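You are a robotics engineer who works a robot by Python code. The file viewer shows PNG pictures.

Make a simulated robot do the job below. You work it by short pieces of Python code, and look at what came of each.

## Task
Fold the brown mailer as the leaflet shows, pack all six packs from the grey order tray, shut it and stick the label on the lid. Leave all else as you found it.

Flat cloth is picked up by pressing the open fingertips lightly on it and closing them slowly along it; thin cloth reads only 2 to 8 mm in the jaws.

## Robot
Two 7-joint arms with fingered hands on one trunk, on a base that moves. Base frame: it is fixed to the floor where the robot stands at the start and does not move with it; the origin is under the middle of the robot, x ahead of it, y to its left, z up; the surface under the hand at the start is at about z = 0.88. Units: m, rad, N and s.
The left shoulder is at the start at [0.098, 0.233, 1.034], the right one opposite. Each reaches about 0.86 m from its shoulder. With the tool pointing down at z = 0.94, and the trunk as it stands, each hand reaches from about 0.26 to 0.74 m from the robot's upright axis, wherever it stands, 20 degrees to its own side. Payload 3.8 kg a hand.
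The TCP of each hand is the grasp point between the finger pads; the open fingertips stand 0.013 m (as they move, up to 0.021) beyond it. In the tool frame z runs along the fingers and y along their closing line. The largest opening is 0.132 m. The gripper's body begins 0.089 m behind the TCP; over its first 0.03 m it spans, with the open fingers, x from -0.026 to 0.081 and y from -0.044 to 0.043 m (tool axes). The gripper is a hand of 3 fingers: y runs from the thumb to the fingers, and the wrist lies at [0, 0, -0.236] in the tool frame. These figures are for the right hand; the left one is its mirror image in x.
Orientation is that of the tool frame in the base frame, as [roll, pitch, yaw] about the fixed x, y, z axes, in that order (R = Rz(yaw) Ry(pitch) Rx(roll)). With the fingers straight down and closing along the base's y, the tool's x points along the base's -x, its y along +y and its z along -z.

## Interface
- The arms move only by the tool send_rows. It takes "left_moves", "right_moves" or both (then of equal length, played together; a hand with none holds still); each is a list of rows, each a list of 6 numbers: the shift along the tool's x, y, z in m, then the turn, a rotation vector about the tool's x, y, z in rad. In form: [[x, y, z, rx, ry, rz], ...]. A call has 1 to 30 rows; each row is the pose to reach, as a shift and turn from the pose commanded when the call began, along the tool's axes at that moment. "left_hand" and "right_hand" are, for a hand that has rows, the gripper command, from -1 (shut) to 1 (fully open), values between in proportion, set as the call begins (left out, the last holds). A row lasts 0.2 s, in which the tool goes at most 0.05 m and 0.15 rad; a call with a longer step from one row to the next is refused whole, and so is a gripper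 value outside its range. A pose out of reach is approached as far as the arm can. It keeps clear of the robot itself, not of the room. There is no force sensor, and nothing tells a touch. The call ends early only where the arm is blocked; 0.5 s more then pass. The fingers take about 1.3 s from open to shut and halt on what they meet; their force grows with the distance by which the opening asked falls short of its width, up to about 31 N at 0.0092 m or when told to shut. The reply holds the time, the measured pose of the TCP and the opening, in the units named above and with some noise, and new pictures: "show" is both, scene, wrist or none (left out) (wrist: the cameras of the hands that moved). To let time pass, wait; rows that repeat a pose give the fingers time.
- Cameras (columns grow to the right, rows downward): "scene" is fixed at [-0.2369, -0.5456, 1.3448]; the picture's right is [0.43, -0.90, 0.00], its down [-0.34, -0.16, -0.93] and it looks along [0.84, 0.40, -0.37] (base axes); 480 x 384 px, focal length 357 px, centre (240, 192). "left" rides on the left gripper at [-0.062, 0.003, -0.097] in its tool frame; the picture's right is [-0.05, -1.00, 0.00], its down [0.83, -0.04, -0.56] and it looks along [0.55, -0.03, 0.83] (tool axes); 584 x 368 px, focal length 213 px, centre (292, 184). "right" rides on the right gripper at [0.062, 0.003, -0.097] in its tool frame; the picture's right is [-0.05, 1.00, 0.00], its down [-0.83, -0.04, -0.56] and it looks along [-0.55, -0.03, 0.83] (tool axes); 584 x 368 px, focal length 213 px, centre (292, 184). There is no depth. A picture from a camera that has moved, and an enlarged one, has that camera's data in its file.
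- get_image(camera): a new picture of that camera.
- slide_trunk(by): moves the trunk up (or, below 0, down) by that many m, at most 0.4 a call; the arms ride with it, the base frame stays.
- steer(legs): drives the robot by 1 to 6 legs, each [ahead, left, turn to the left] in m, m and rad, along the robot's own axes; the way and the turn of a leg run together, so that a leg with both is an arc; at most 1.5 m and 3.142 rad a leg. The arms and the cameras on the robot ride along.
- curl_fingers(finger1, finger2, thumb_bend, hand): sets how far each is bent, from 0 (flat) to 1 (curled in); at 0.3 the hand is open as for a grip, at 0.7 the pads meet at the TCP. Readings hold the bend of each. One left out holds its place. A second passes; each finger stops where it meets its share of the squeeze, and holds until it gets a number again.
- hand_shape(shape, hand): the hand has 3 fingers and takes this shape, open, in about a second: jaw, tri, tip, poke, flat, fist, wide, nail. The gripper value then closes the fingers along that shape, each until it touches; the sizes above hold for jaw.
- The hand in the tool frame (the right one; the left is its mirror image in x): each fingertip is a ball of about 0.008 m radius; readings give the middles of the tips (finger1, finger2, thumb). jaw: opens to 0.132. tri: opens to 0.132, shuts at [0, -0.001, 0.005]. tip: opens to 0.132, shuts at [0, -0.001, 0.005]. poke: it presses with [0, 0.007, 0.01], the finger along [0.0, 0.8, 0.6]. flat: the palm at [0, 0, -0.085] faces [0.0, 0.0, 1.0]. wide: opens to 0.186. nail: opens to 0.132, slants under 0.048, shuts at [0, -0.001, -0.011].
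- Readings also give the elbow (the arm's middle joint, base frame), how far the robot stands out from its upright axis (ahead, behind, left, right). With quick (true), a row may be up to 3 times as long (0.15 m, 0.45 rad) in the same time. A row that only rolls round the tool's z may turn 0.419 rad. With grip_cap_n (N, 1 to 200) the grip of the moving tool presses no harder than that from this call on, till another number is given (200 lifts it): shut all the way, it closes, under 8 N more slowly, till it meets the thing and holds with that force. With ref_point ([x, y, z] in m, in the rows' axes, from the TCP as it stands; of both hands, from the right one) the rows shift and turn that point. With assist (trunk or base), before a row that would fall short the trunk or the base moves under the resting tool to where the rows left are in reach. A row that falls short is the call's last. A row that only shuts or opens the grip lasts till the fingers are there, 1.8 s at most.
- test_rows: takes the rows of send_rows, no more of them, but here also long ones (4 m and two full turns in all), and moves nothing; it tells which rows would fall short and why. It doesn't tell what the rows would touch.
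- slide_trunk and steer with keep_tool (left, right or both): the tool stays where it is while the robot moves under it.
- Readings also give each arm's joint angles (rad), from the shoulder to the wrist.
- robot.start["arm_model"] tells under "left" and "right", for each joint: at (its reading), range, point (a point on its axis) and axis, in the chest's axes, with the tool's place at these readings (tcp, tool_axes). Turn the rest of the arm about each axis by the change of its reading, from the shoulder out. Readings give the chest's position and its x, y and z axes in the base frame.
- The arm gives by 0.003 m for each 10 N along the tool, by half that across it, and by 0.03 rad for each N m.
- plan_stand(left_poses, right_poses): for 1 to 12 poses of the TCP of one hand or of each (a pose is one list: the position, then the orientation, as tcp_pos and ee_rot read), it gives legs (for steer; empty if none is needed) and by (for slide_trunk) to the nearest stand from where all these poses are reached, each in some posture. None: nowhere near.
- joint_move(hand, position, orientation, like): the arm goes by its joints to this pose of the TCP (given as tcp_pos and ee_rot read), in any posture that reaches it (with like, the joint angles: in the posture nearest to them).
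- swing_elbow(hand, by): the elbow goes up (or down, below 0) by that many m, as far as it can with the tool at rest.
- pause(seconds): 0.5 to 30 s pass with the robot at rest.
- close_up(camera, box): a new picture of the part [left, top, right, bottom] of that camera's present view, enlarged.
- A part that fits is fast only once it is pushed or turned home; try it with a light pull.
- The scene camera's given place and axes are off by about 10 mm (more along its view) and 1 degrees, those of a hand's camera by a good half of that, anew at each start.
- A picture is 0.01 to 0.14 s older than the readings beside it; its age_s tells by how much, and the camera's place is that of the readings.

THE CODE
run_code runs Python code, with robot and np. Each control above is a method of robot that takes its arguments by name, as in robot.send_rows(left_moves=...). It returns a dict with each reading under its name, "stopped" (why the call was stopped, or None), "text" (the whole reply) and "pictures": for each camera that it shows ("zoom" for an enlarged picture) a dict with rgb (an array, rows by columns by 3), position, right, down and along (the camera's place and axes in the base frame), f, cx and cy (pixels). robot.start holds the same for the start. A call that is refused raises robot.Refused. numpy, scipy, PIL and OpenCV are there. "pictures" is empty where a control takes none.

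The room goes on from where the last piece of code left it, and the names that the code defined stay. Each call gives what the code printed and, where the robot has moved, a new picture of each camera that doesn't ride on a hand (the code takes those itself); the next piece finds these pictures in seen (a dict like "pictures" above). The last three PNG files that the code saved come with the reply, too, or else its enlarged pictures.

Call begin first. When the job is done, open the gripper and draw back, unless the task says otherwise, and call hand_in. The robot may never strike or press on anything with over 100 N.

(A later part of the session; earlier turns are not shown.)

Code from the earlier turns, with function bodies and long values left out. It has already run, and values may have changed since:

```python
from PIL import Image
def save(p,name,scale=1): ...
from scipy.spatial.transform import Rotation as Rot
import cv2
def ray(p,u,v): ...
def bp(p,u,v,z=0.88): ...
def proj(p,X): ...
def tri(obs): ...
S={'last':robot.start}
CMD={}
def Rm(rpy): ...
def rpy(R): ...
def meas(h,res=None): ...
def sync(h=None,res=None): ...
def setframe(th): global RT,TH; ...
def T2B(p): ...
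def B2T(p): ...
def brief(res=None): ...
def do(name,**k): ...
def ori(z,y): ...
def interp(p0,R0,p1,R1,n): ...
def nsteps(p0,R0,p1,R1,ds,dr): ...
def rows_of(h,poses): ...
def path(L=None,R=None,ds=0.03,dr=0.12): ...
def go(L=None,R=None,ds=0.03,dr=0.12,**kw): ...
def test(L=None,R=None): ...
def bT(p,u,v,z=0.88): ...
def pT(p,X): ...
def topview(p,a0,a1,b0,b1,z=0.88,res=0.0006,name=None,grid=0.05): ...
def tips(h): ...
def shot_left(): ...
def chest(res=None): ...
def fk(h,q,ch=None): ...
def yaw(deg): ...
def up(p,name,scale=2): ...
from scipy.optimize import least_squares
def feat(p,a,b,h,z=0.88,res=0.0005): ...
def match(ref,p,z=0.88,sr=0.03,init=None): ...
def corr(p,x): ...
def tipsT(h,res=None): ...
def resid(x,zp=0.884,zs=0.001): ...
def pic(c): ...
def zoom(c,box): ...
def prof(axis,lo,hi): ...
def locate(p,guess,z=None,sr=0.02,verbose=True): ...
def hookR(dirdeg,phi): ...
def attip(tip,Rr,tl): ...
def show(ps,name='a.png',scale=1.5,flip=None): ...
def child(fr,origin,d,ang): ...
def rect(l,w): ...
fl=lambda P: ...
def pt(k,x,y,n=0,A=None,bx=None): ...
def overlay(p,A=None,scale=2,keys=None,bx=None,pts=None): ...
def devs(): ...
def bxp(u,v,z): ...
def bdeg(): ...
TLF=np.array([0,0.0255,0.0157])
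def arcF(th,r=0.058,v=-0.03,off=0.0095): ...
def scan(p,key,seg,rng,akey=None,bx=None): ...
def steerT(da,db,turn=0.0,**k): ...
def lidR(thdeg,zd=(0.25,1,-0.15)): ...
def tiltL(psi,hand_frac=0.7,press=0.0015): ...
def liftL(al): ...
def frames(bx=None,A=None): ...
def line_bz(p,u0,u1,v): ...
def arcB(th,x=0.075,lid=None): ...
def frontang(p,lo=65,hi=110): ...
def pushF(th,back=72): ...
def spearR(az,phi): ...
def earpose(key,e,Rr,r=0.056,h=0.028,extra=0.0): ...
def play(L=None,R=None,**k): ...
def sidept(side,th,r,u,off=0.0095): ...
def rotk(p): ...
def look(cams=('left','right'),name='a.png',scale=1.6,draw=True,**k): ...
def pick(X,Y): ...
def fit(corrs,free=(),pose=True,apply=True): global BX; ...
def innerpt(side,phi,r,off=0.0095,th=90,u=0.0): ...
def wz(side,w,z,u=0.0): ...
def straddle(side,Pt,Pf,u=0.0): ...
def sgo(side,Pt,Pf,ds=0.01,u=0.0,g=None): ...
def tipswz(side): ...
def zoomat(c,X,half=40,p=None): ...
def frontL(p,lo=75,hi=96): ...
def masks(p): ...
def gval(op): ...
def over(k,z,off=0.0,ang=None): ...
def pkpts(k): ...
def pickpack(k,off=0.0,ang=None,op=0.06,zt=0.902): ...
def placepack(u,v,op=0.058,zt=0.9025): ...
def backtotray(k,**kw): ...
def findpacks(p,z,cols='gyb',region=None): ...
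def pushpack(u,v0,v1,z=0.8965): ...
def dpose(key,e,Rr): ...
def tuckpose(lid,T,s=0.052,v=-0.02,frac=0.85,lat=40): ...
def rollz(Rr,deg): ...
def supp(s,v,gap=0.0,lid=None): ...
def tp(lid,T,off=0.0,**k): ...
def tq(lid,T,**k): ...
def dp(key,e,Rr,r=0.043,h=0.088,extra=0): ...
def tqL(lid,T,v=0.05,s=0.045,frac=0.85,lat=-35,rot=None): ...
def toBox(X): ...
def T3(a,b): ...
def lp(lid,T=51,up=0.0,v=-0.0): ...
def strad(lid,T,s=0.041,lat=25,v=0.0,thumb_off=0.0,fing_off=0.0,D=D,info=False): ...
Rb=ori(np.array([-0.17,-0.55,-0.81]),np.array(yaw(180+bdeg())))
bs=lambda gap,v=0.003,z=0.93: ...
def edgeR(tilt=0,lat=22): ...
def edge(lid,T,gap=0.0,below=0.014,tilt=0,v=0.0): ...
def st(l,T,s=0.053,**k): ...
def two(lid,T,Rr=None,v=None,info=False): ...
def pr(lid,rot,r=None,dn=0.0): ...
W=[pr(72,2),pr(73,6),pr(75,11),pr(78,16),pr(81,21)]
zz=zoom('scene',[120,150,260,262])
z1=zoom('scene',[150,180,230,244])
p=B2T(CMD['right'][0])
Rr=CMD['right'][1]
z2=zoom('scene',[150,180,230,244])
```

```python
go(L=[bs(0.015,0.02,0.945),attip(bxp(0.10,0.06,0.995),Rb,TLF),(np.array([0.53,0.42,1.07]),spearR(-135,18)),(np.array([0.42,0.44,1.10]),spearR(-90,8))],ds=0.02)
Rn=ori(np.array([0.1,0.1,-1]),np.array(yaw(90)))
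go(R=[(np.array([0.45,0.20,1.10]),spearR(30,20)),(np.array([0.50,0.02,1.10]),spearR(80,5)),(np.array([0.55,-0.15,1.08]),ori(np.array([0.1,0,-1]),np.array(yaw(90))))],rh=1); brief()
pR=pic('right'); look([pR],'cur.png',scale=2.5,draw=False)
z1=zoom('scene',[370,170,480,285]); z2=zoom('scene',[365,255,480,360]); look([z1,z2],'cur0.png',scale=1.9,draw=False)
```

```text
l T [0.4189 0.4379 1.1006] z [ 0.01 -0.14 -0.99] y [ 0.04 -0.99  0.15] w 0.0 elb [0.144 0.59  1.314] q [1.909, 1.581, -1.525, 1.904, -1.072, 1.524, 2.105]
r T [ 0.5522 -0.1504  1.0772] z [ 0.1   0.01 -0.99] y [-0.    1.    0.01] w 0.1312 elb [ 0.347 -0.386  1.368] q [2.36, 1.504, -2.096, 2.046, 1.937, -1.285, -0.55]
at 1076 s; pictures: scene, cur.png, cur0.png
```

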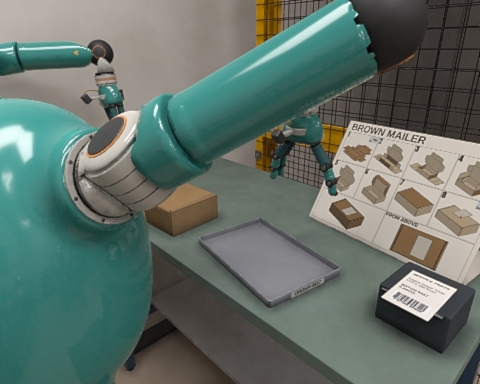

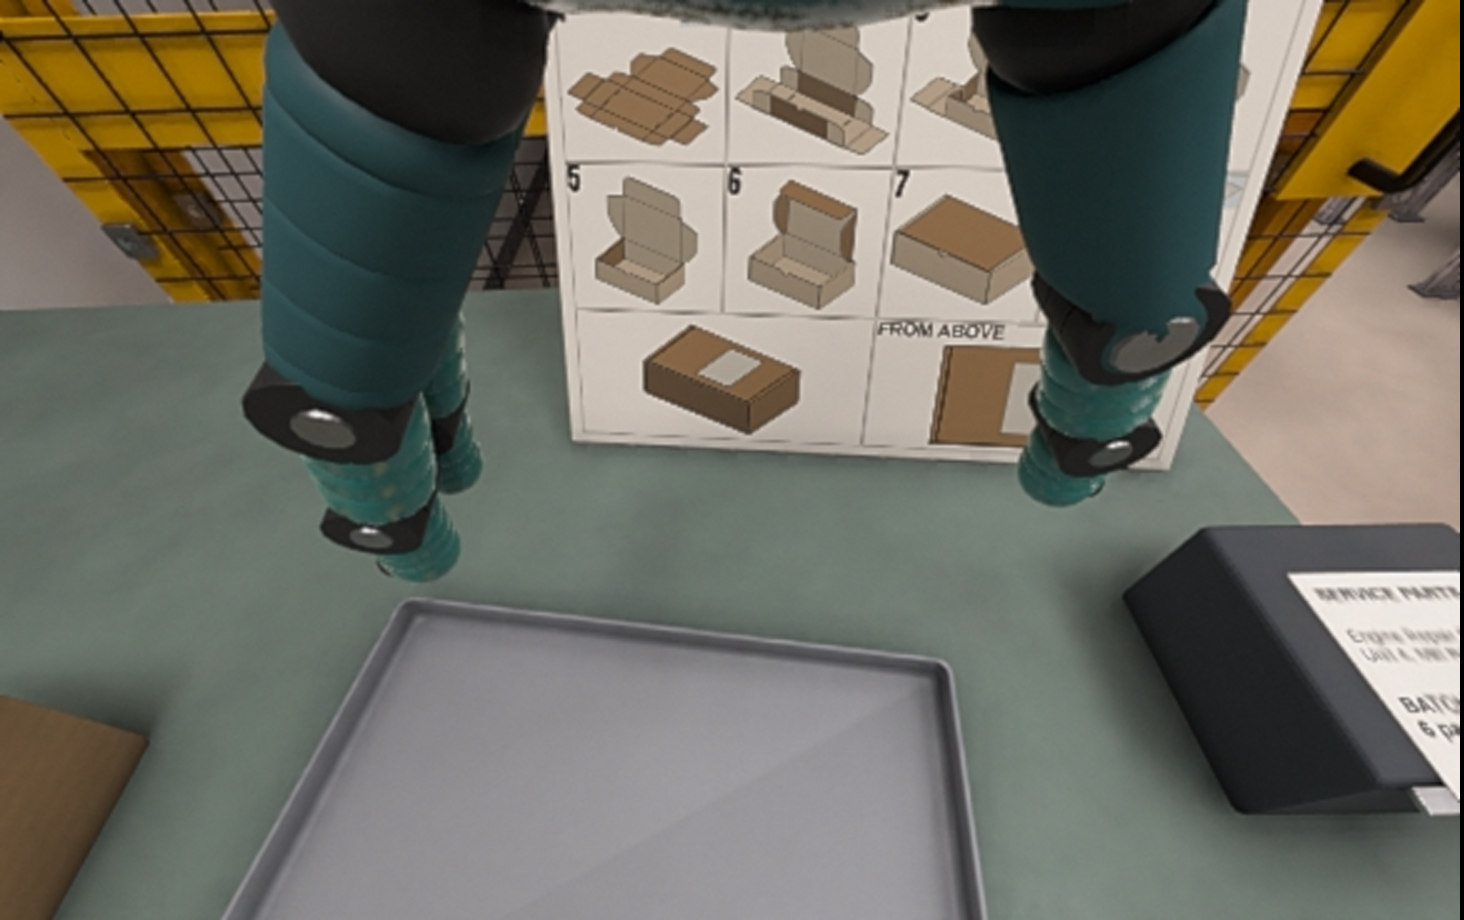

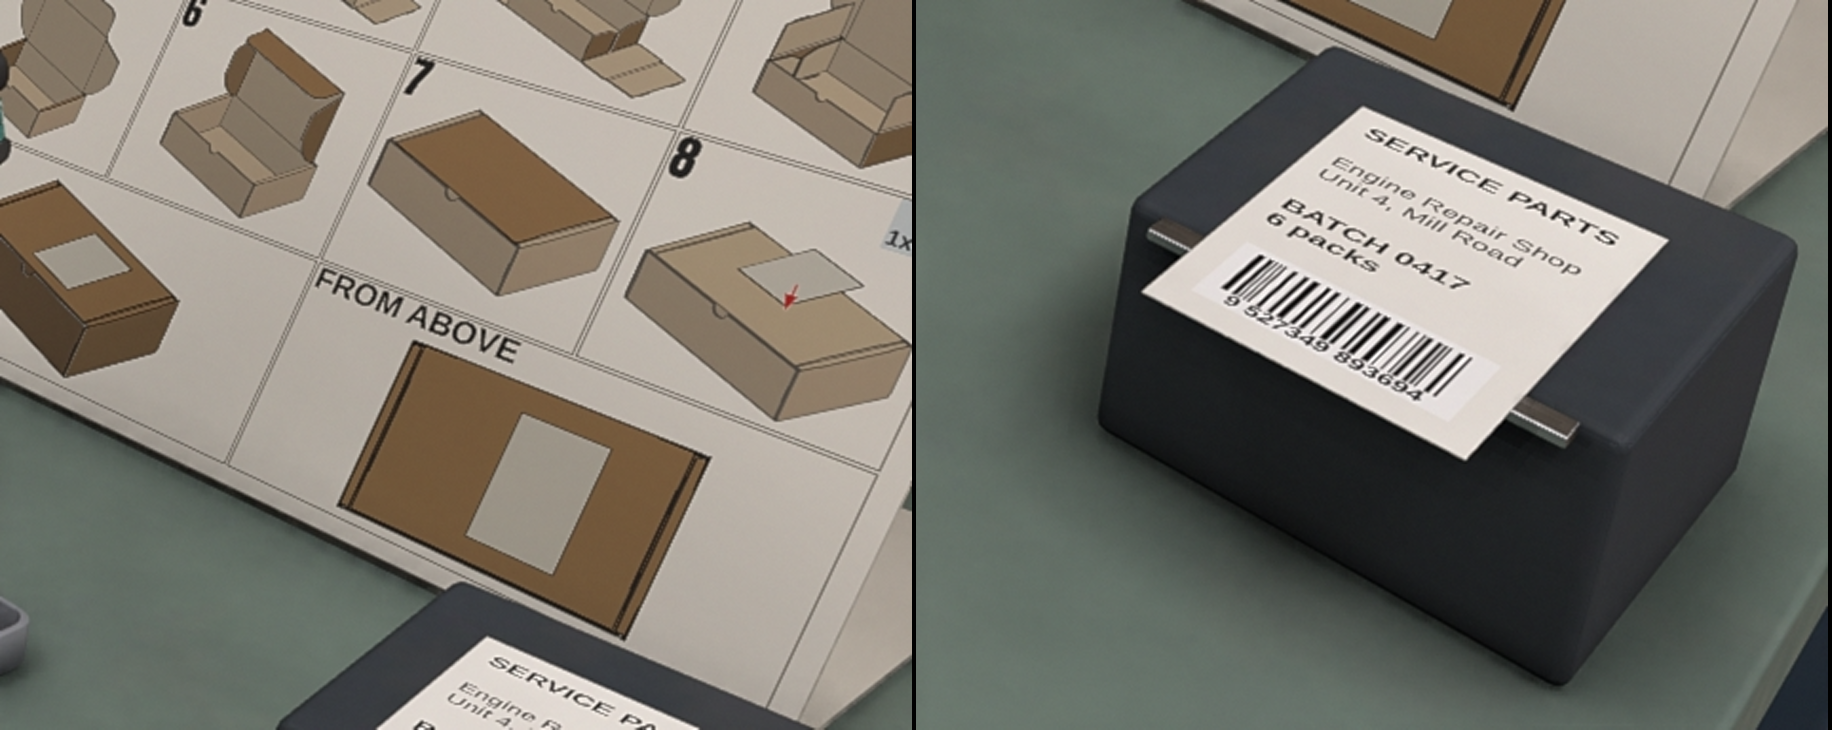

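```python
zf=zoom('scene',[385,215,455,275]); 
Rd=ori(np.array([0.0,0,-1]),np.array(yaw(90)))
go(R=[(np.array([0.52,-0.30,1.08]),Rd)]); do('pause',seconds=0.5); pA=pic('right')
go(R=[(np.array([0.47,-0.42,1.08]),Rd)]); do('pause',seconds=0.5); pB=pic('right'); brief()
Image.fromarray(cv2.resize(np.ascontiguousarray(zf['rgb']).astype(np.uint8),None,fx=2.5,fy=2.5,interpolation=cv2.INTER_CUBIC)).save('lf.png')
look([pA,pB],'cur.png',scale=1.6,draw=False)
```

```text
dev right [-0.0009  0.0012 -0.0041] 0.011
l T [0.4191 0.4383 1.1003] z [ 0.01 -0.14 -0.99] y [ 0.04 -0.99  0.15] w 0.0 elb [0.143 0.588 1.316] q [1.897, 1.573, -1.532, 1.897, -1.073, 1.517, 2.1]
r T [ 0.471  -0.4182  1.0778] z [ 0.01  0.   -1.  ] y [-0.  1.  0.] w 0.1312 elb [ 0.185 -0.484  1.246] q [2.354, 2.211, -2.028, 1.899, 1.731, -1.777, -1.243]
at 1081 s; pictures: scene, lf.png, cur.png
```

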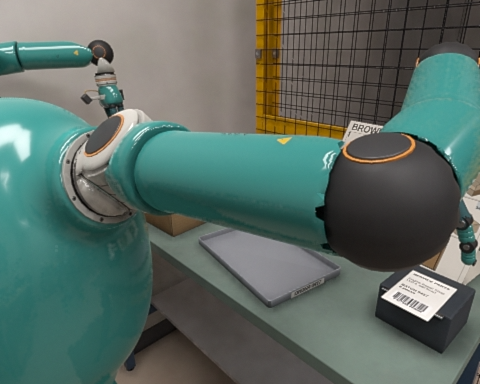

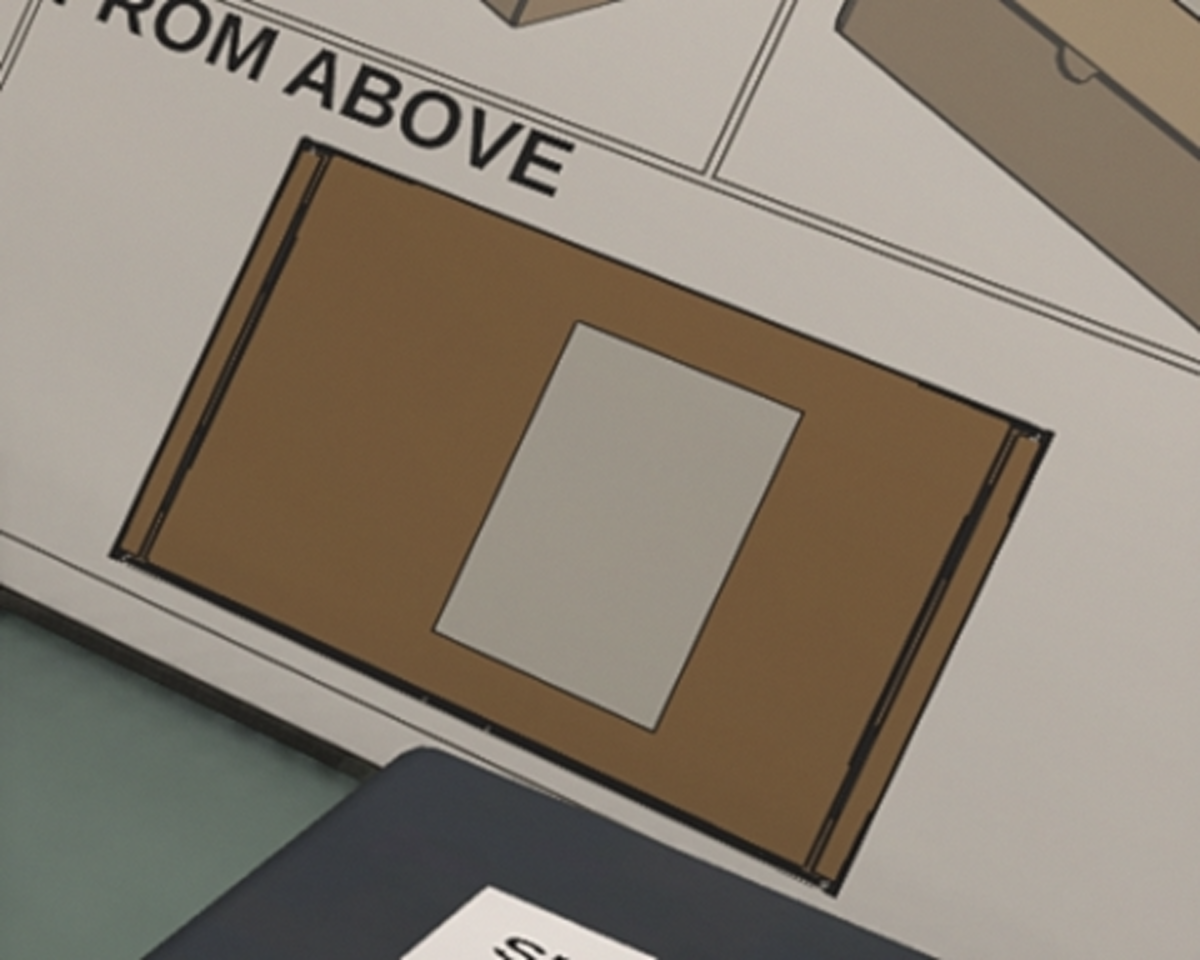

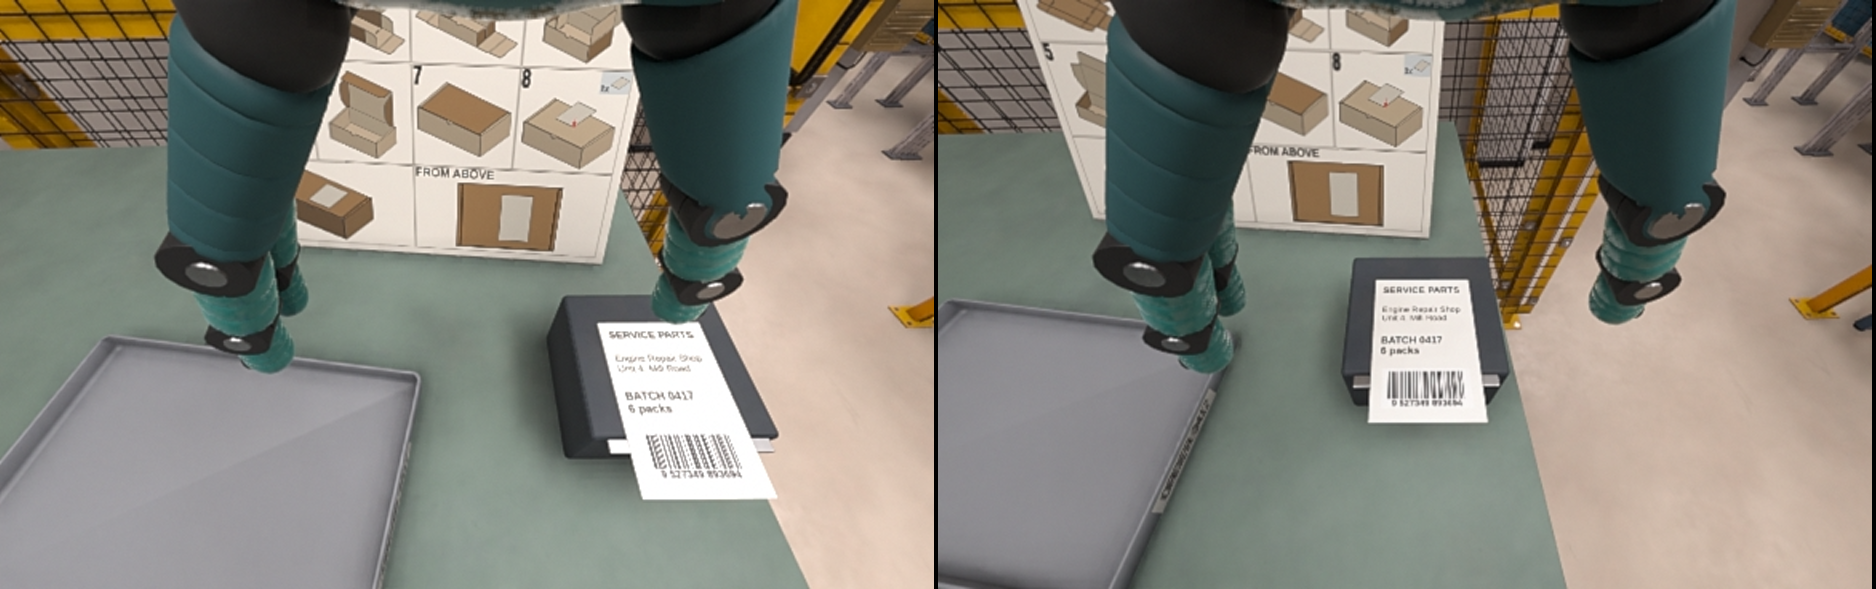

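```python
def TT3d(a,b):
    X,r=tri([pick(*a),pick(*b)]); return B2T(X),np.abs(r).max().round(1)
for nm,a,b in [('TL',(598,322),(1376,280)),('BL',(643,499),(1369,422)),('BR',(776,498),(1487,422)),('barL back',(608,440),(1352,376)),('barL front',(611,452),(1353,388)),('barR front',(773,451),(1499,388)),('disp TL',(565,297),(1353,259)),('disp bottom FL',(566,457),(1352,404))]:
    print(nm,*TT3d(a,b))
Hm=cv2.getPerspectiveTransform(np.float32([(304,138),(1053,433),(836,895),(110,556)]),np.float32([(0.0808,0.1268),(0.0808,-0.1268),(-0.0808,-0.1268),(-0.0808,0.1268)]))
q=cv2.perspectiveTransform(np.float32([[(578,320),(804,412),(654,732),(432,630),(457,713)]]),Hm)[0]; print(q,q[:4].mean(0))
```

```text
TL [ 0.5779 -0.3949  0.9553] 1.1
BL [ 0.4636 -0.39    0.9543] 1.0
BR [ 0.4602 -0.4659  0.9535] 1.1
barL back [ 0.4949 -0.3782  0.956 ] 1.3
barL front [ 0.488  -0.379   0.9531] 1.9
barR front [ 0.4837 -0.4795  0.9511] 2.0
disp TL [ 0.6018 -0.3749  0.9554] 1.0
disp bottom FL [ 0.4971 -0.3693  0.8868] 1.0
[[ 0.0576  0.0178]
 [ 0.0574 -0.058 ]
 [-0.0577 -0.058 ]
 [-0.0575  0.0183]
 [-0.0793 -0.0002]] [-0.   -0.02]
at 1081 s; pictures: none, as the robot has not moved
```

```python
sync()
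LY=-2.45; ld=np.array(yaw(LY)); LE=np.array([0.4619,-0.428,0.954])
def Rh(az,pitch): 
    d=np.array(yaw(az)); ph=np.radians(pitch); return ori(d*np.cos(ph)+np.array([0,0,-np.sin(ph)]),d*np.sin(ph)+np.array([0,0,np.cos(ph)]))
Rg=Rh(LY,0)
g0=attip(LE+ld*0.011,Rg,[0,0,0.0045]); gpre=(g0[0]-ld*0.05,Rg)
wp=[(np.array([0.45,-0.42,1.08]),Rh(20,70)),(np.array([0.43,-0.425,1.02]),Rh(0,35)),gpre,g0]
print(test(R=wp))
def pose6(x): return [float(v) for v in np.r_[T2B(x[0]),Rot.from_matrix(x[1]).as_euler('xyz')]]
Rpl=Rh(bdeg(),21); pl=attip(bxp(-0.041,-0.02,0.994),Rpl,[0,0,0.0045])
Rlp=spearR(-70,25); lpz=attip(bxp(0.05,-0.02,0.967),Rlp,TLF)
r=robot.plan_stand(right_poses=[pose6(pl)],left_poses=[pose6(lpz)]); print(r['text'])
r=robot.plan_stand(right_poses=[pose6(g0),pose6(gpre)]); print(r['text'])
r=robot.plan_stand(right_poses=[pose6(g0),pose6(gpre),pose6(pl)],left_poses=[pose6(lpz)]); print(r['text'])
```

```text
right hand would fall short: row 2, 3, 4 (row 2: joint 2 at its end (1 is at the shoulder); short by 0.055 m and 0.646 rad; another posture of the arm reaches the last pose; with assist the robot looks for a place from which the rows are in reach)
right fingertips at the last pose, as now bent (base frame): [[0.305, -0.552, 1.028], [0.296, -0.575, 1.028], [0.299, -0.563, 0.879]]
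legs: [[-0.075, 0.0, 0.0]]
by: 0.0
legs: []
by: 0.0
legs: [[-0.075, 0.0, 0.0]]
by: 0.0
at 1081 s; pictures: scene
```

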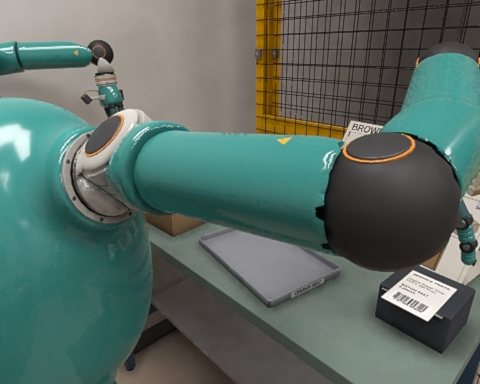

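```python
w=[(np.array([0.45,-0.38,1.12]),ori(np.array([0,0,-1.]),np.array(yaw(0)))),(np.array([0.42,-0.38,1.12]),ori(np.array([-0.15,0,-1.]),np.array(yaw(-90))))]
print(test(R=w))
go(R=w,rh=-0.55); brief()
look(['right'],'cur.png',scale=2.5,draw=False)
```

```text
right hand would fall short: row 2 (row 2: joint 6, 7 at its end (1 is at the shoulder); short by 0.008 m and 1.222 rad; another posture of the arm reaches the last pose; with assist the robot looks for a place from which the rows are in reach)
right fingertips at the last pose, as now bent (base frame): [[0.253, -0.573, 1.114], [0.231, -0.565, 1.117], [0.292, -0.429, 1.116]]
l T [0.4189 0.4383 1.1004] z [ 0.01 -0.14 -0.99] y [ 0.04 -0.99  0.15] w 0.0 elb [0.144 0.59  1.32 ] q [1.888, 1.564, -1.539, 1.89, -1.075, 1.511, 2.096]
r T [ 0.4206 -0.3806  1.1208] z [-0.15 -0.   -0.99] y [-0. -1.  0.] w 0.0293 elb [ 0.187 -0.483  1.272] q [2.142, 2.161, -1.742, 1.988, 1.939, -1.951, 2.053]
at 1087 s; pictures: scene, cur.png
```

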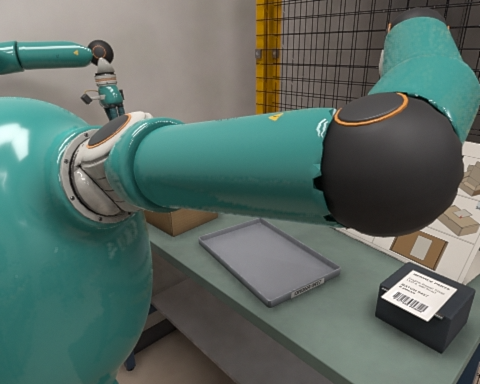

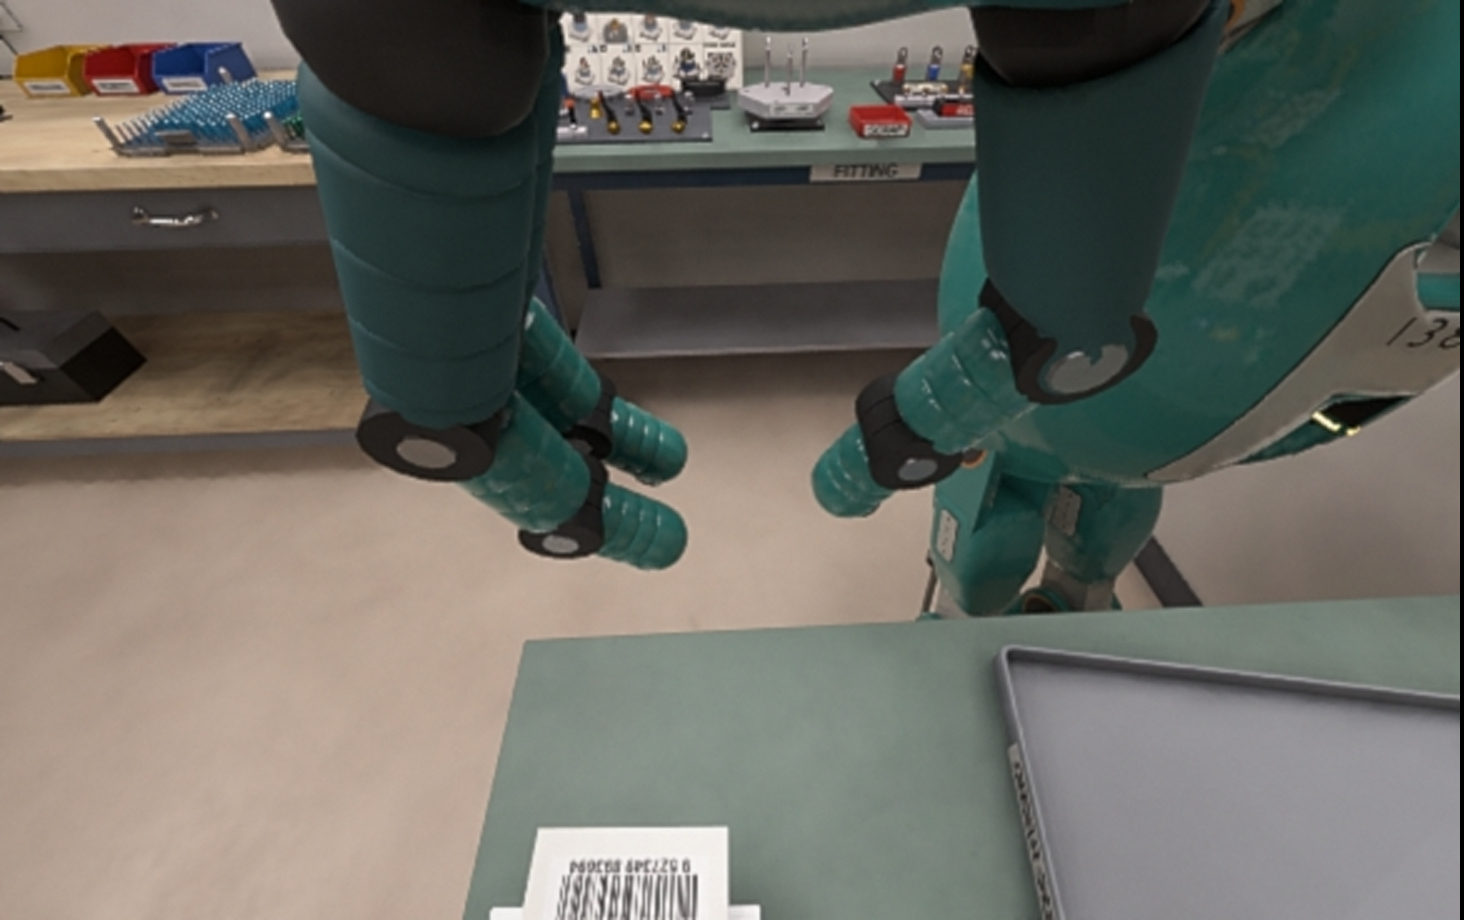

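```python
for X,Y,z in [(760,150,0.88),(960,143,0.88),(150,170,0.88),(760,350,0.2),(200,432,0.2),(527,641,0.88),(1400,600,0.88)]:
    p,u,v=pick(X,Y); print((X,Y),bT(p,u,v,z))
```

```text
(760, 150) [-0.5931 -0.2743  0.88  ]
(960, 143) [-0.6036  0.108   0.88  ]
(150, 170) [-0.5702 -1.3596  0.88  ]
(760, 350) [-0.9174 -0.2201  0.2   ]
(200, 432) [-0.634  -1.7974  0.2   ]
(527, 641) [ 0.3442 -0.5136  0.88  ]
(1400, 600) [0.3488 0.0735 0.88  ]
at 1087 s; pictures: none, as the robot has not moved
```

```python
go(R=[(np.array([0.45,-0.38,1.12]),ori(np.array([0,0,-1.]),np.array(yaw(0))))])
steerT(-0.14,-0.02); brief()
RNG=np.array(robot.start['arm_model']['right']['range'])
def ik(h,x,q0,w=0.02):
    P=T2B(x[0]); mid=RNG.mean(1); half=(RNG[:,1]-RNG[:,0])/2
    def rs(q):
        o=fk(h,q); return np.r_[(o[0]-P)*10,Rot.from_matrix(o[1].T@x[1]).as_rotvec(),w*((q-mid)/half)**3,0.003*(q-q0)]
    s=least_squares(rs,np.clip(q0,RNG[:,0]+.01,RNG[:,1]-.01),bounds=(RNG[:,0],RNG[:,1])); o=fk(h,s.x)
    return s.x,np.linalg.norm(s.fun[:6]),B2T(o[2][3])
rng=np.random.default_rng(0)
for nm,x in (('grasp',g0),('place',pl)):
    seen_=[]
    for i in range(12):
        q,e,el=ik('right',x,RNG[:,0]+rng.random(7)*(RNG[:,1]-RNG[:,0]))
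        if e<0.01 and not any(np.abs(q-s).max()<0.3 for s in seen_): seen_.append(q); print(nm,q.round(2),el)
```

```text
robot T [-0.0439  0.039 ] heading 11.9
l T [0.2812 0.417  1.1003] z [ 0.   -0.14 -0.99] y [ 0.03 -0.99  0.14] w 0.0 elb [0.006 0.568 1.315] q [1.895, 1.571, -1.534, 1.895, -1.075, 1.515, 2.1]
r T [ 0.3081 -0.4024  1.1185] z [-0.01 -0.   -1.  ] y [ 1.   -0.01 -0.01] w 0.0293 elb [ 0.046 -0.503  1.266] q [2.201, 2.182, -1.761, 2.0, 1.864, -1.854, 0.473]
grasp [ 0.27  1.75 -1.19  2.    2.11  1.21 -0.43] [ 0.1101 -0.5045  1.2131]
grasp [-0.34  0.57  0.43  1.97 -2.74  0.14 -2.85] [-0.0658 -0.3986  0.9377]
grasp [-0.13  0.23  0.71  1.98  1.16 -0.49 -0.74] [-0.0316 -0.3002  0.877 ]
grasp [-0.03  0.11  0.84  1.99 -1.97  0.64  2.28] [-0.0063 -0.2615  0.8645]
grasp [-0.36  0.61  0.4   1.97  0.05 -0.12  0.69] [-0.0667 -0.4093  0.947 ]
grasp [-0.38  0.65  0.37  1.97 -0.3  -0.13  1.06] [-0.0669 -0.4191  0.9562]
place [ 1.91  0.06 -1.78  1.57  0.68 -1.7   2.23] [ 0.2934 -0.001   1.2315]
place [ 0.94 -0.18 -0.91  1.55 -0.61 -1.74  1.14] [ 0.2066 -0.0352  0.9702]
place [ 0.85 -0.25 -0.84  1.55  2.41  1.67 -2.09] [ 0.1796 -0.0274  0.9556]
place [ 2.12 -0.   -1.97  1.56 -2.24  1.53 -0.74] [0.2611 0.0271 1.2808]
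at 1092 s; pictures: scene
```

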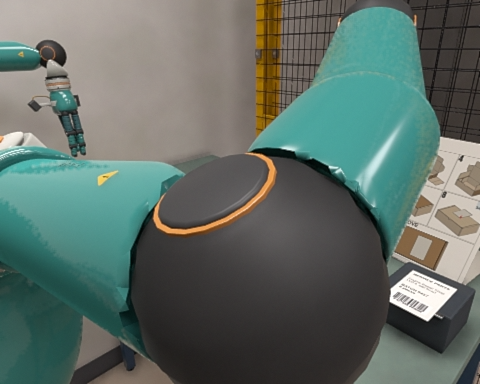

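```python
xi=(np.array([0.385,-0.42,1.06]),Rh(LY,10))
q1,e,el=ik('right',xi,np.array([-0.3,1.0,0.1,2.2,0.3,-0.3,0.7])); print(q1.round(2),e,el)
q0=np.array(S['last']['right_joint angles'])
for t in np.linspace(0,1,7):
    o=fk('right',q0+(q1-q0)*t); print(round(t,2),'tcp',B2T(o[0]).round(3),'elb',B2T(o[2][3]).round(3),'wr',B2T(o[2][5]).round(3))
print(test(R=[(np.array([0.36,-0.41,1.10]),Rh(0,60)),(np.array([0.385,-0.42,1.08]),Rh(0,35)),xi]))
```

```text
[-0.42  0.5   0.86  2.43  0.86 -0.78  0.08] 0.00048623771140917824 [-0.1022 -0.3918  0.9451]
0.0 tcp [ 0.308 -0.402  1.119] elb [ 0.043 -0.503  1.265] wr [ 0.31  -0.402  1.355]
0.17 tcp [ 0.398 -0.336  1.129] elb [ 0.12  -0.48   1.305] wr [ 0.347 -0.292  1.355]
0.33 tcp [ 0.45  -0.209  1.086] elb [ 0.199 -0.456  1.266] wr [ 0.36  -0.207  1.305]
0.5 tcp [ 0.451 -0.092  1.054] elb [ 0.23  -0.442  1.164] wr [ 0.349 -0.181  1.249]
0.67 tcp [ 0.455 -0.071  1.067] elb [ 0.183 -0.437  1.045] wr [ 0.328 -0.224  1.195]
0.83 tcp [ 0.467 -0.196  1.073] elb [ 0.061 -0.427  0.959] wr [ 0.273 -0.315  1.137]
1.0 tcp [ 0.385 -0.42   1.06 ] elb [-0.102 -0.392  0.945] wr [ 0.152 -0.41   1.101]
every row is in reach
right fingertips at the last pose, as now bent (base frame): [[0.233, -0.517, 1.086], [0.224, -0.539, 1.085], [0.22, -0.524, 1.04]]
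at 1092 s; pictures: scene
```

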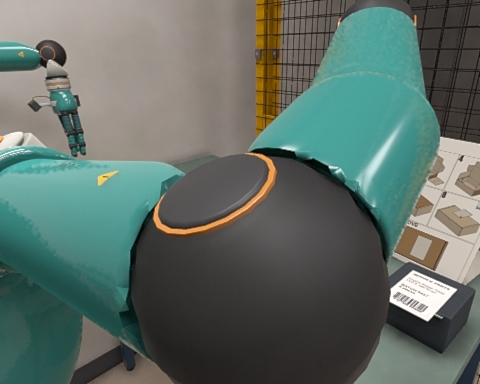

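```python
gpre=(g0[0]-ld*0.045,Rg)
wp=[(np.array([0.36,-0.41,1.10]),Rh(0,60)),(np.array([0.385,-0.42,1.07]),Rh(0,35)),(np.array([0.40,-0.424,1.02]),Rh(LY,12))]
print(test(R=wp+[gpre,g0]))
for x in wp:
    ok=go(R=[x]); print(ok,B2T(S['last']['right_elbow']),S['last']['right_joint angles'])
    if not ok: break
print(test(R=[gpre,g0]))
look(['right','scene'],'cur.png',scale=1.8,draw=False)
```

```text
every row is in reach
right fingertips at the last pose, as now bent (base frame): [[0.305, -0.551, 0.981], [0.296, -0.573, 0.98], [0.3, -0.562, 0.934]]
True [-0.026  -0.5018  1.2128] [2.238, 2.454, -1.817, 2.234, 1.56, -1.389, 0.426]
dev right [-0.0017  0.0011  0.0036] 0.004
True [-0.091  -0.4712  1.3078] [1.487, 2.559, -1.747, 2.391, 1.021, -0.354, 0.838]
True [-0.0865 -0.4893  1.217 ] [1.939, 2.562, -2.522, 2.335, -0.834, -0.492, 2.194]
every row is in reach
right fingertips at the last pose, as now bent (base frame): [[0.305, -0.551, 0.981], [0.296, -0.573, 0.981], [0.3, -0.562, 0.934]]
at 1097 s; pictures: scene, cur.png
```

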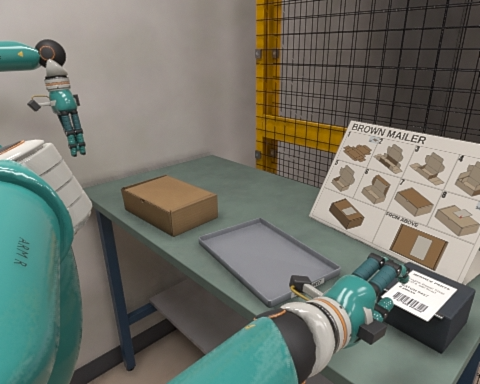

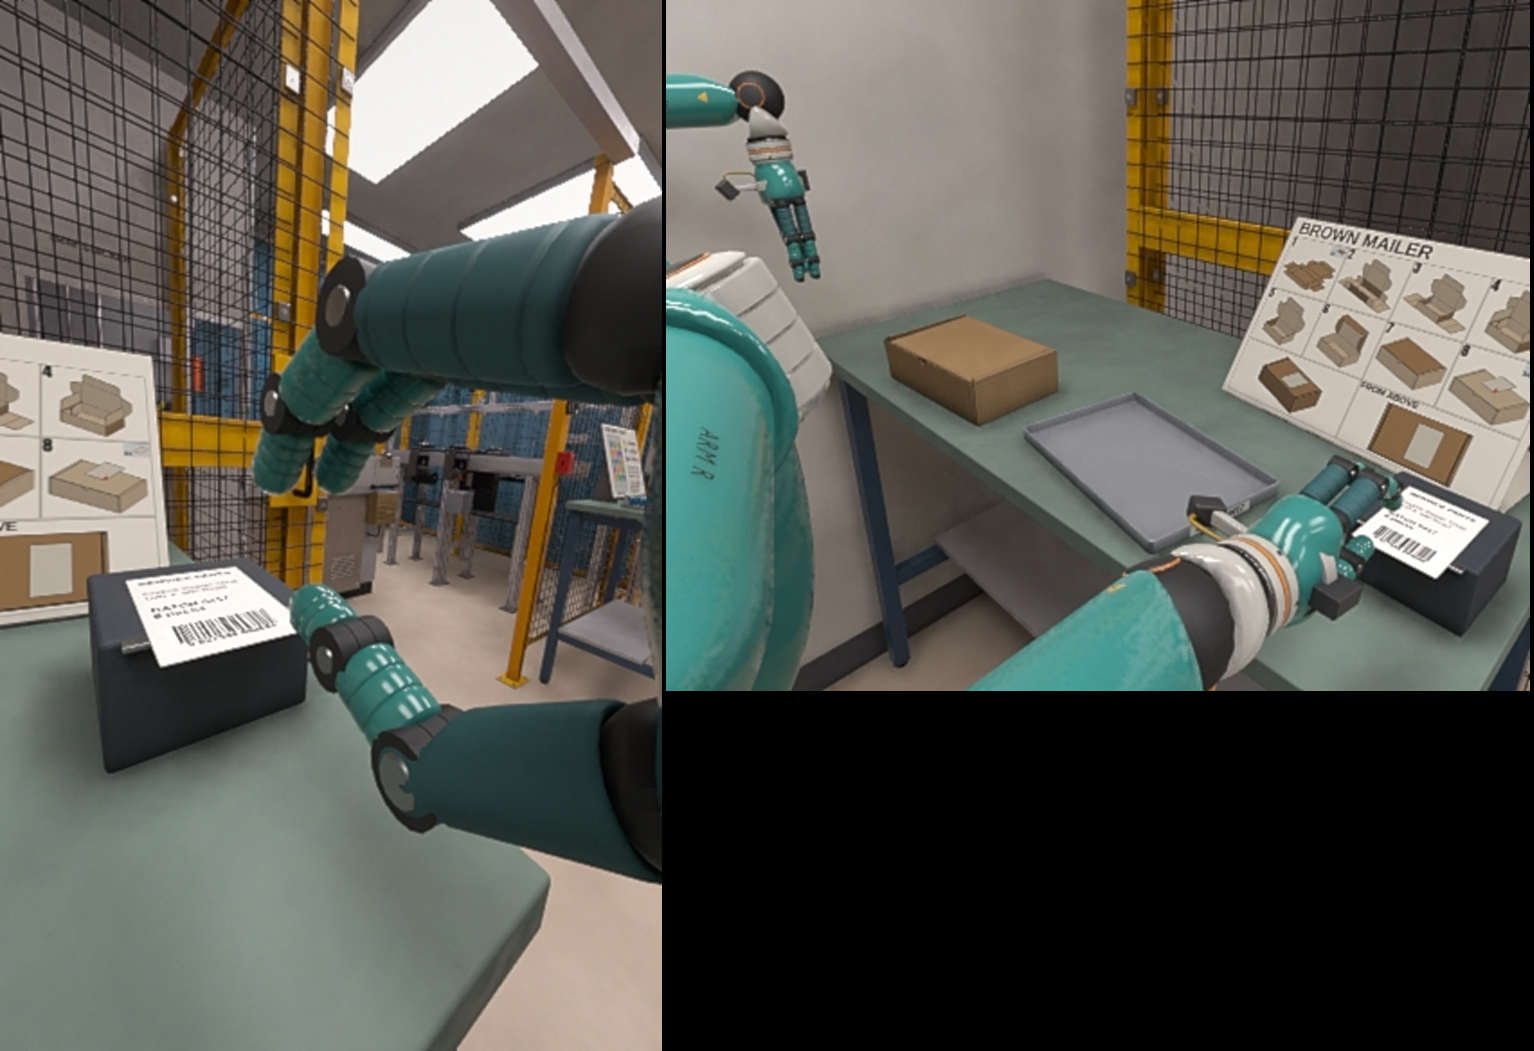

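```python
ok=go(R=[gpre],ds=0.015); brief(); print(tipsT('right'),devs())
LC=lambda: [LE+np.array(yaw(LY+90))*0.038*s+ld*t for s in (1,-1) for t in (0,0.115)]
p=pic('right'); z=zoomat('right',LE+ld*0.02,half=75,p=p)
look([p,z],'cur.png',scale=1.6,draw=True,pts=LC()+[LE+ld*0.011])
```

```text
dev right [0.0004 0.0003 0.0049] 0.007
l T [0.28   0.4176 1.1006] z [ 0.01 -0.14 -0.99] y [ 0.03 -0.99  0.14] w 0.0 elb [0.006 0.571 1.316] q [1.911, 1.583, -1.524, 1.906, -1.072, 1.524, 2.107]
r T [ 0.4238 -0.4261  0.9589] z [ 1.   -0.04  0.01] y [-0.01 -0.    1.  ] w 0.0294 elb [ 0.147 -0.485  1.246] q [1.361, 1.754, -2.539, 2.089, -1.077, -1.504, 2.817]
[[ 0.429  -0.415   0.9826]
 [ 0.4281 -0.438   0.981 ]
 [ 0.4275 -0.4266  0.9355]] ('dL', array([-0.0012,  0.0006,  0.0003]), 'dR', array([0.0004, 0.0003, 0.0049]))
at 1098 s; pictures: scene, cur.png
```

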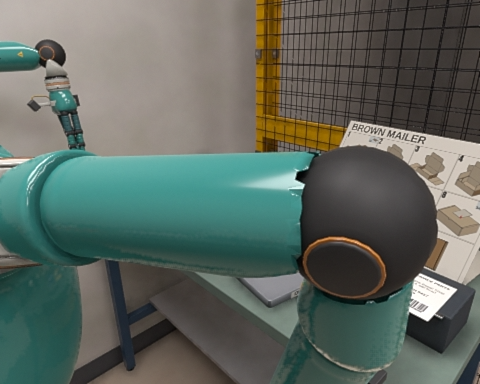

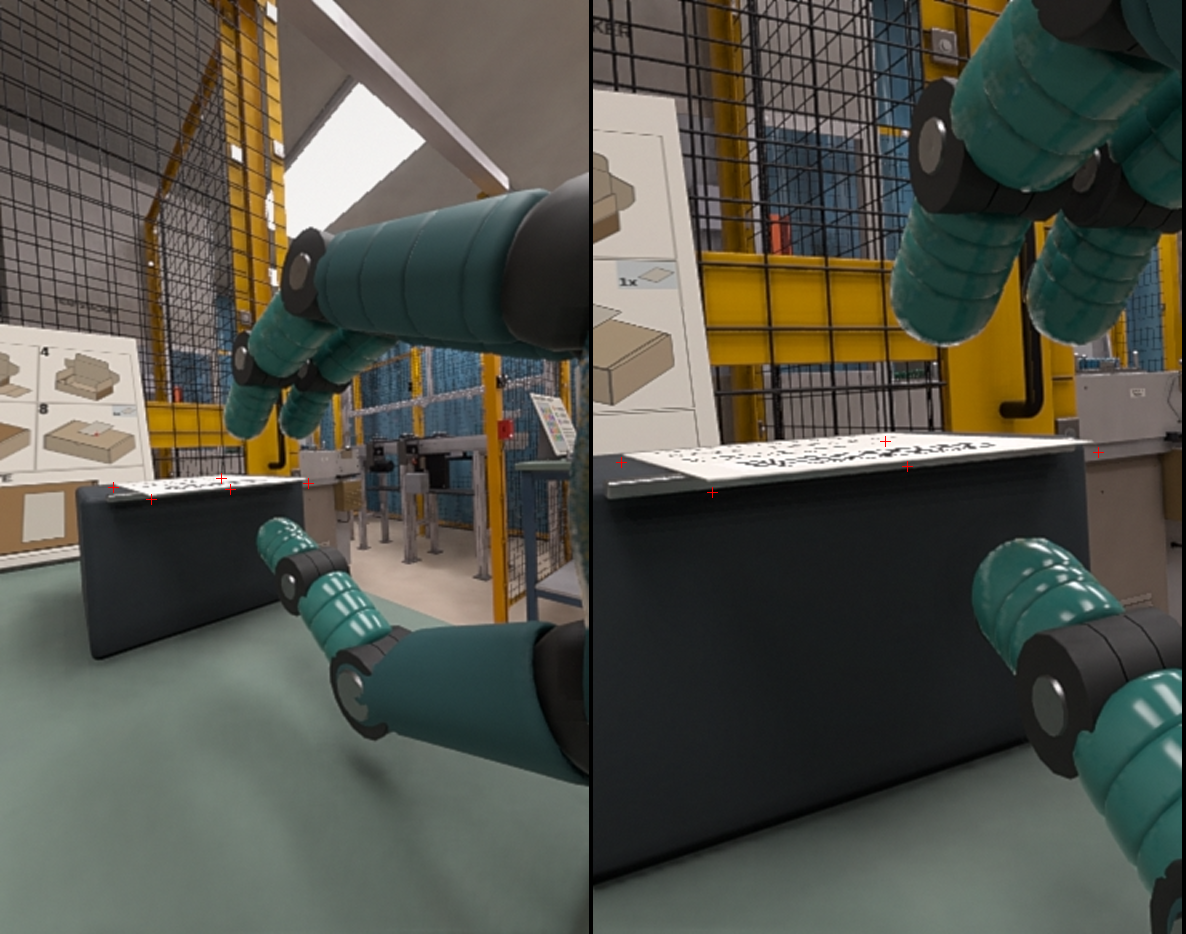

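```python
sync('right'); LE[2]=0.9562
g0=attip(LE+ld*0.010,Rg,[0,-0.0005,0.0045])
go(R=[(g0[0]-ld*0.02,Rg),g0],ds=0.008); print(devs(),tipsT('right')); brief()
p=pic('right'); z0=zoomat('right',LE+ld*0.01,half=60,p=p)
look([z0],'cur0.png',scale=1.6,draw=True,pts=LC()+[LE+ld*0.010])
```

```text
('dL', array([-0.0007,  0.0007,  0.0001]), 'dR', array([ 0.0007,  0.0003, -0.0006])) [[ 0.4734 -0.4169  0.9798]
 [ 0.4724 -0.4398  0.9782]
 [ 0.4716 -0.4285  0.9327]]
l T [0.2805 0.4177 1.1004] z [ 0.01 -0.14 -0.99] y [ 0.03 -0.99  0.14] w 0.0 elb [0.006 0.571 1.316] q [1.918, 1.585, -1.529, 1.906, -1.072, 1.524, 2.107]
r T [ 0.4681 -0.428   0.9561] z [ 1.   -0.04  0.  ] y [-0.  0.  1.] w 0.0293 elb [ 0.149 -0.486  1.234] q [1.159, 1.749, -2.201, 2.009, -1.021, -1.358, 2.803]
at 1100 s; pictures: scene, cur0.png
```

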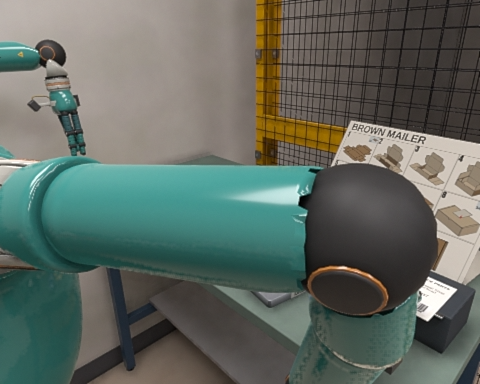

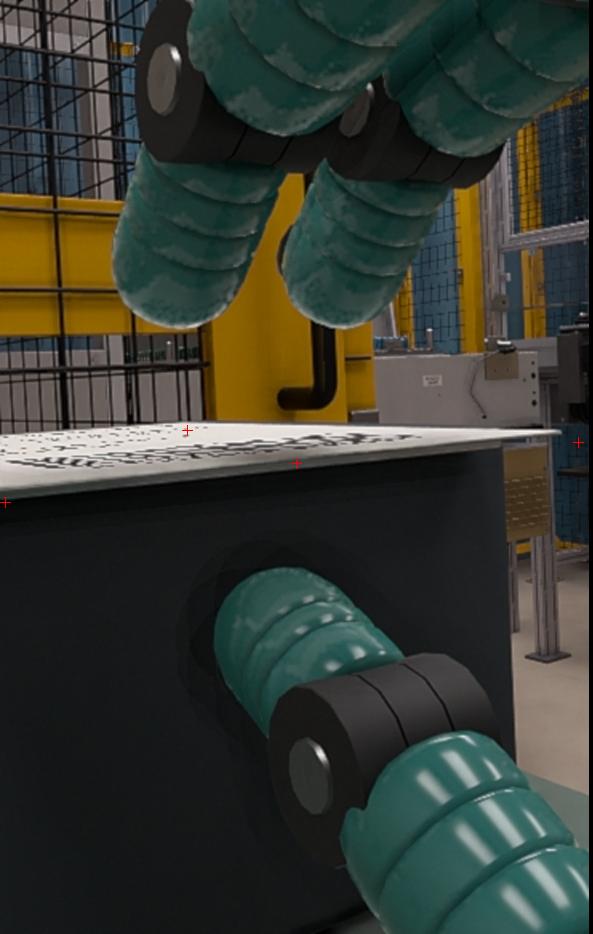

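```python
g1=(g0[0]+ld*0.0015+np.array([0,0,0.001]),Rg)
go(R=[g1],ds=0.003)
play(R=[CMD['right']]*8,rh=-1,grip_cap_n=10); print(devs(),tips('right'),S['last']['right_width'])
p=pic('right'); z0=zoomat('right',LE+ld*0.01,half=60,p=p); pG=p
look([p,z0],'cur0.png',scale=1.6,draw=True,pts=LC()+[LE+ld*0.010])
```

```text
('dL', array([-0.0008,  0.0007,  0.0001]), 'dR', array([-0.002 , -0.0015, -0.0013])) [[ 0.0127  0.0069  0.005 ]
 [-0.0117  0.0068  0.0048]
 [ 0.0005 -0.0064  0.0034]] 0.0
at 1104 s; pictures: scene, cur0.png
```

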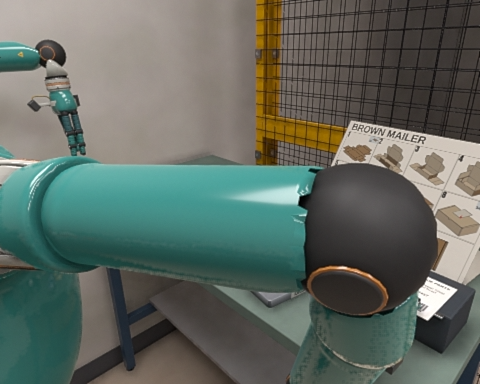

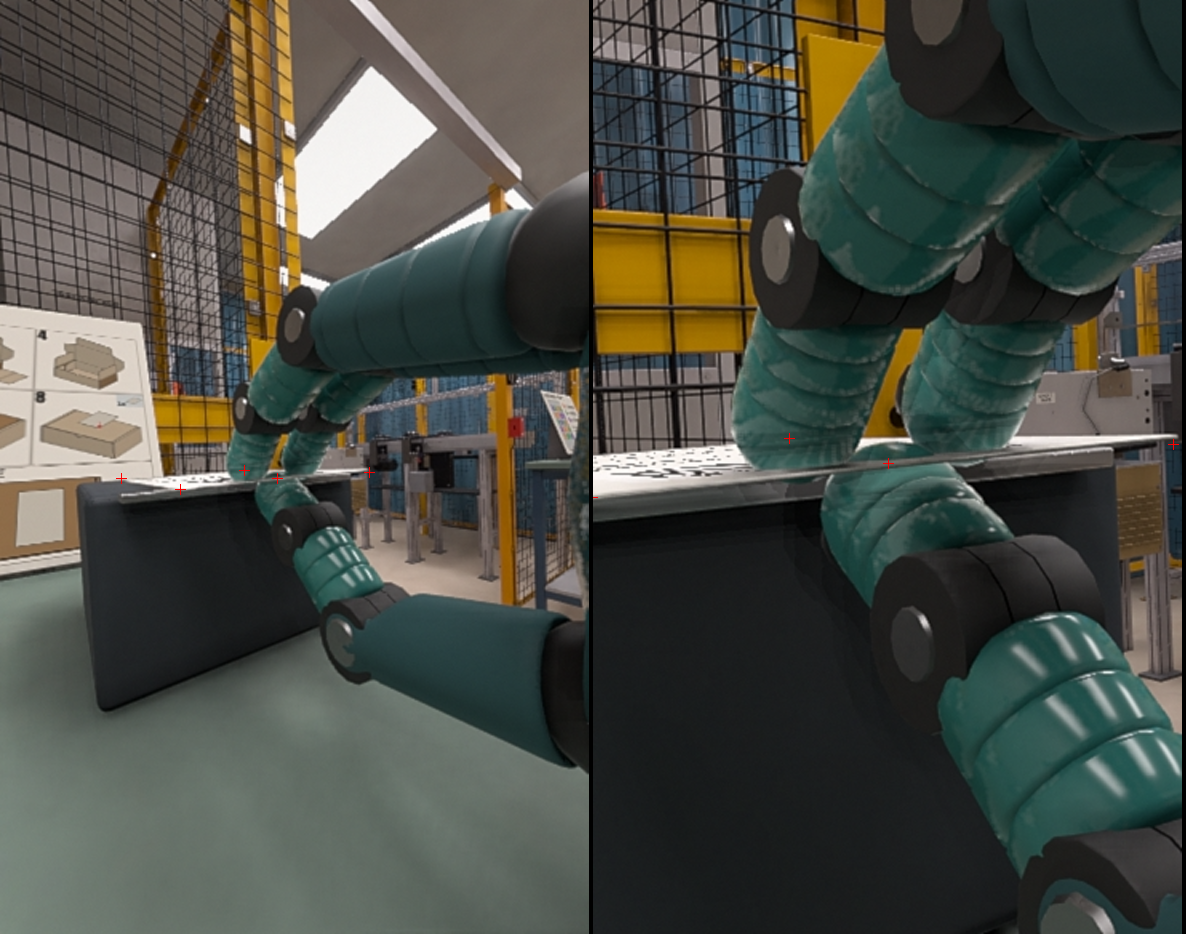

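```python
def toolpt(X,Y,x=0.0):
    p,u,v=pick(X,Y); P,Rr=meas('right'); d=p['along']+p['right']*(u-p['cx'])/p['f']+p['down']*(v-p['cy'])/p['f']
    o=Rr.T@(p['position']-P); d=Rr.T@d; return (o+d*(x-o[0])/d[0]).round(4)
print('thumb distal',toolpt(284,537,0.009),'low',toolpt(287,556,0.008),'mid',toolpt(339,637,0.011),'low',toolpt(355,682,0.01),'base low',toolpt(575,768,0.01))
pc=B2T(CMD['right'][0])
go(R=[(pc-ld*0.012+np.array([0,0,0.003]),Rg)],ds=0.002); print(devs(),tips('right'))
p=pic('right'); z0=zoomat('right',LE+ld*0.01,half=90,p=p)
zs=zoom('scene',[380,255,480,355])
look([z0,zs],'cur0.png',scale=1.6,draw=True,pts=LC())
```

```text
thumb distal [ 0.009  -0.0182 -0.01  ] low [ 0.008  -0.0246 -0.0097] mid [ 0.011  -0.0387 -0.0372] low [ 0.01   -0.0486 -0.0413] base low [ 0.01   -0.0375 -0.0849]
('dL', array([-0.0009,  0.0006,  0.0002]), 'dR', array([-0.0009, -0.0001, -0.0002])) [[ 0.0127  0.0069  0.005 ]
 [-0.0117  0.0068  0.0048]
 [ 0.0005 -0.0064  0.0034]]
at 1105 s; pictures: scene, cur0.png
```

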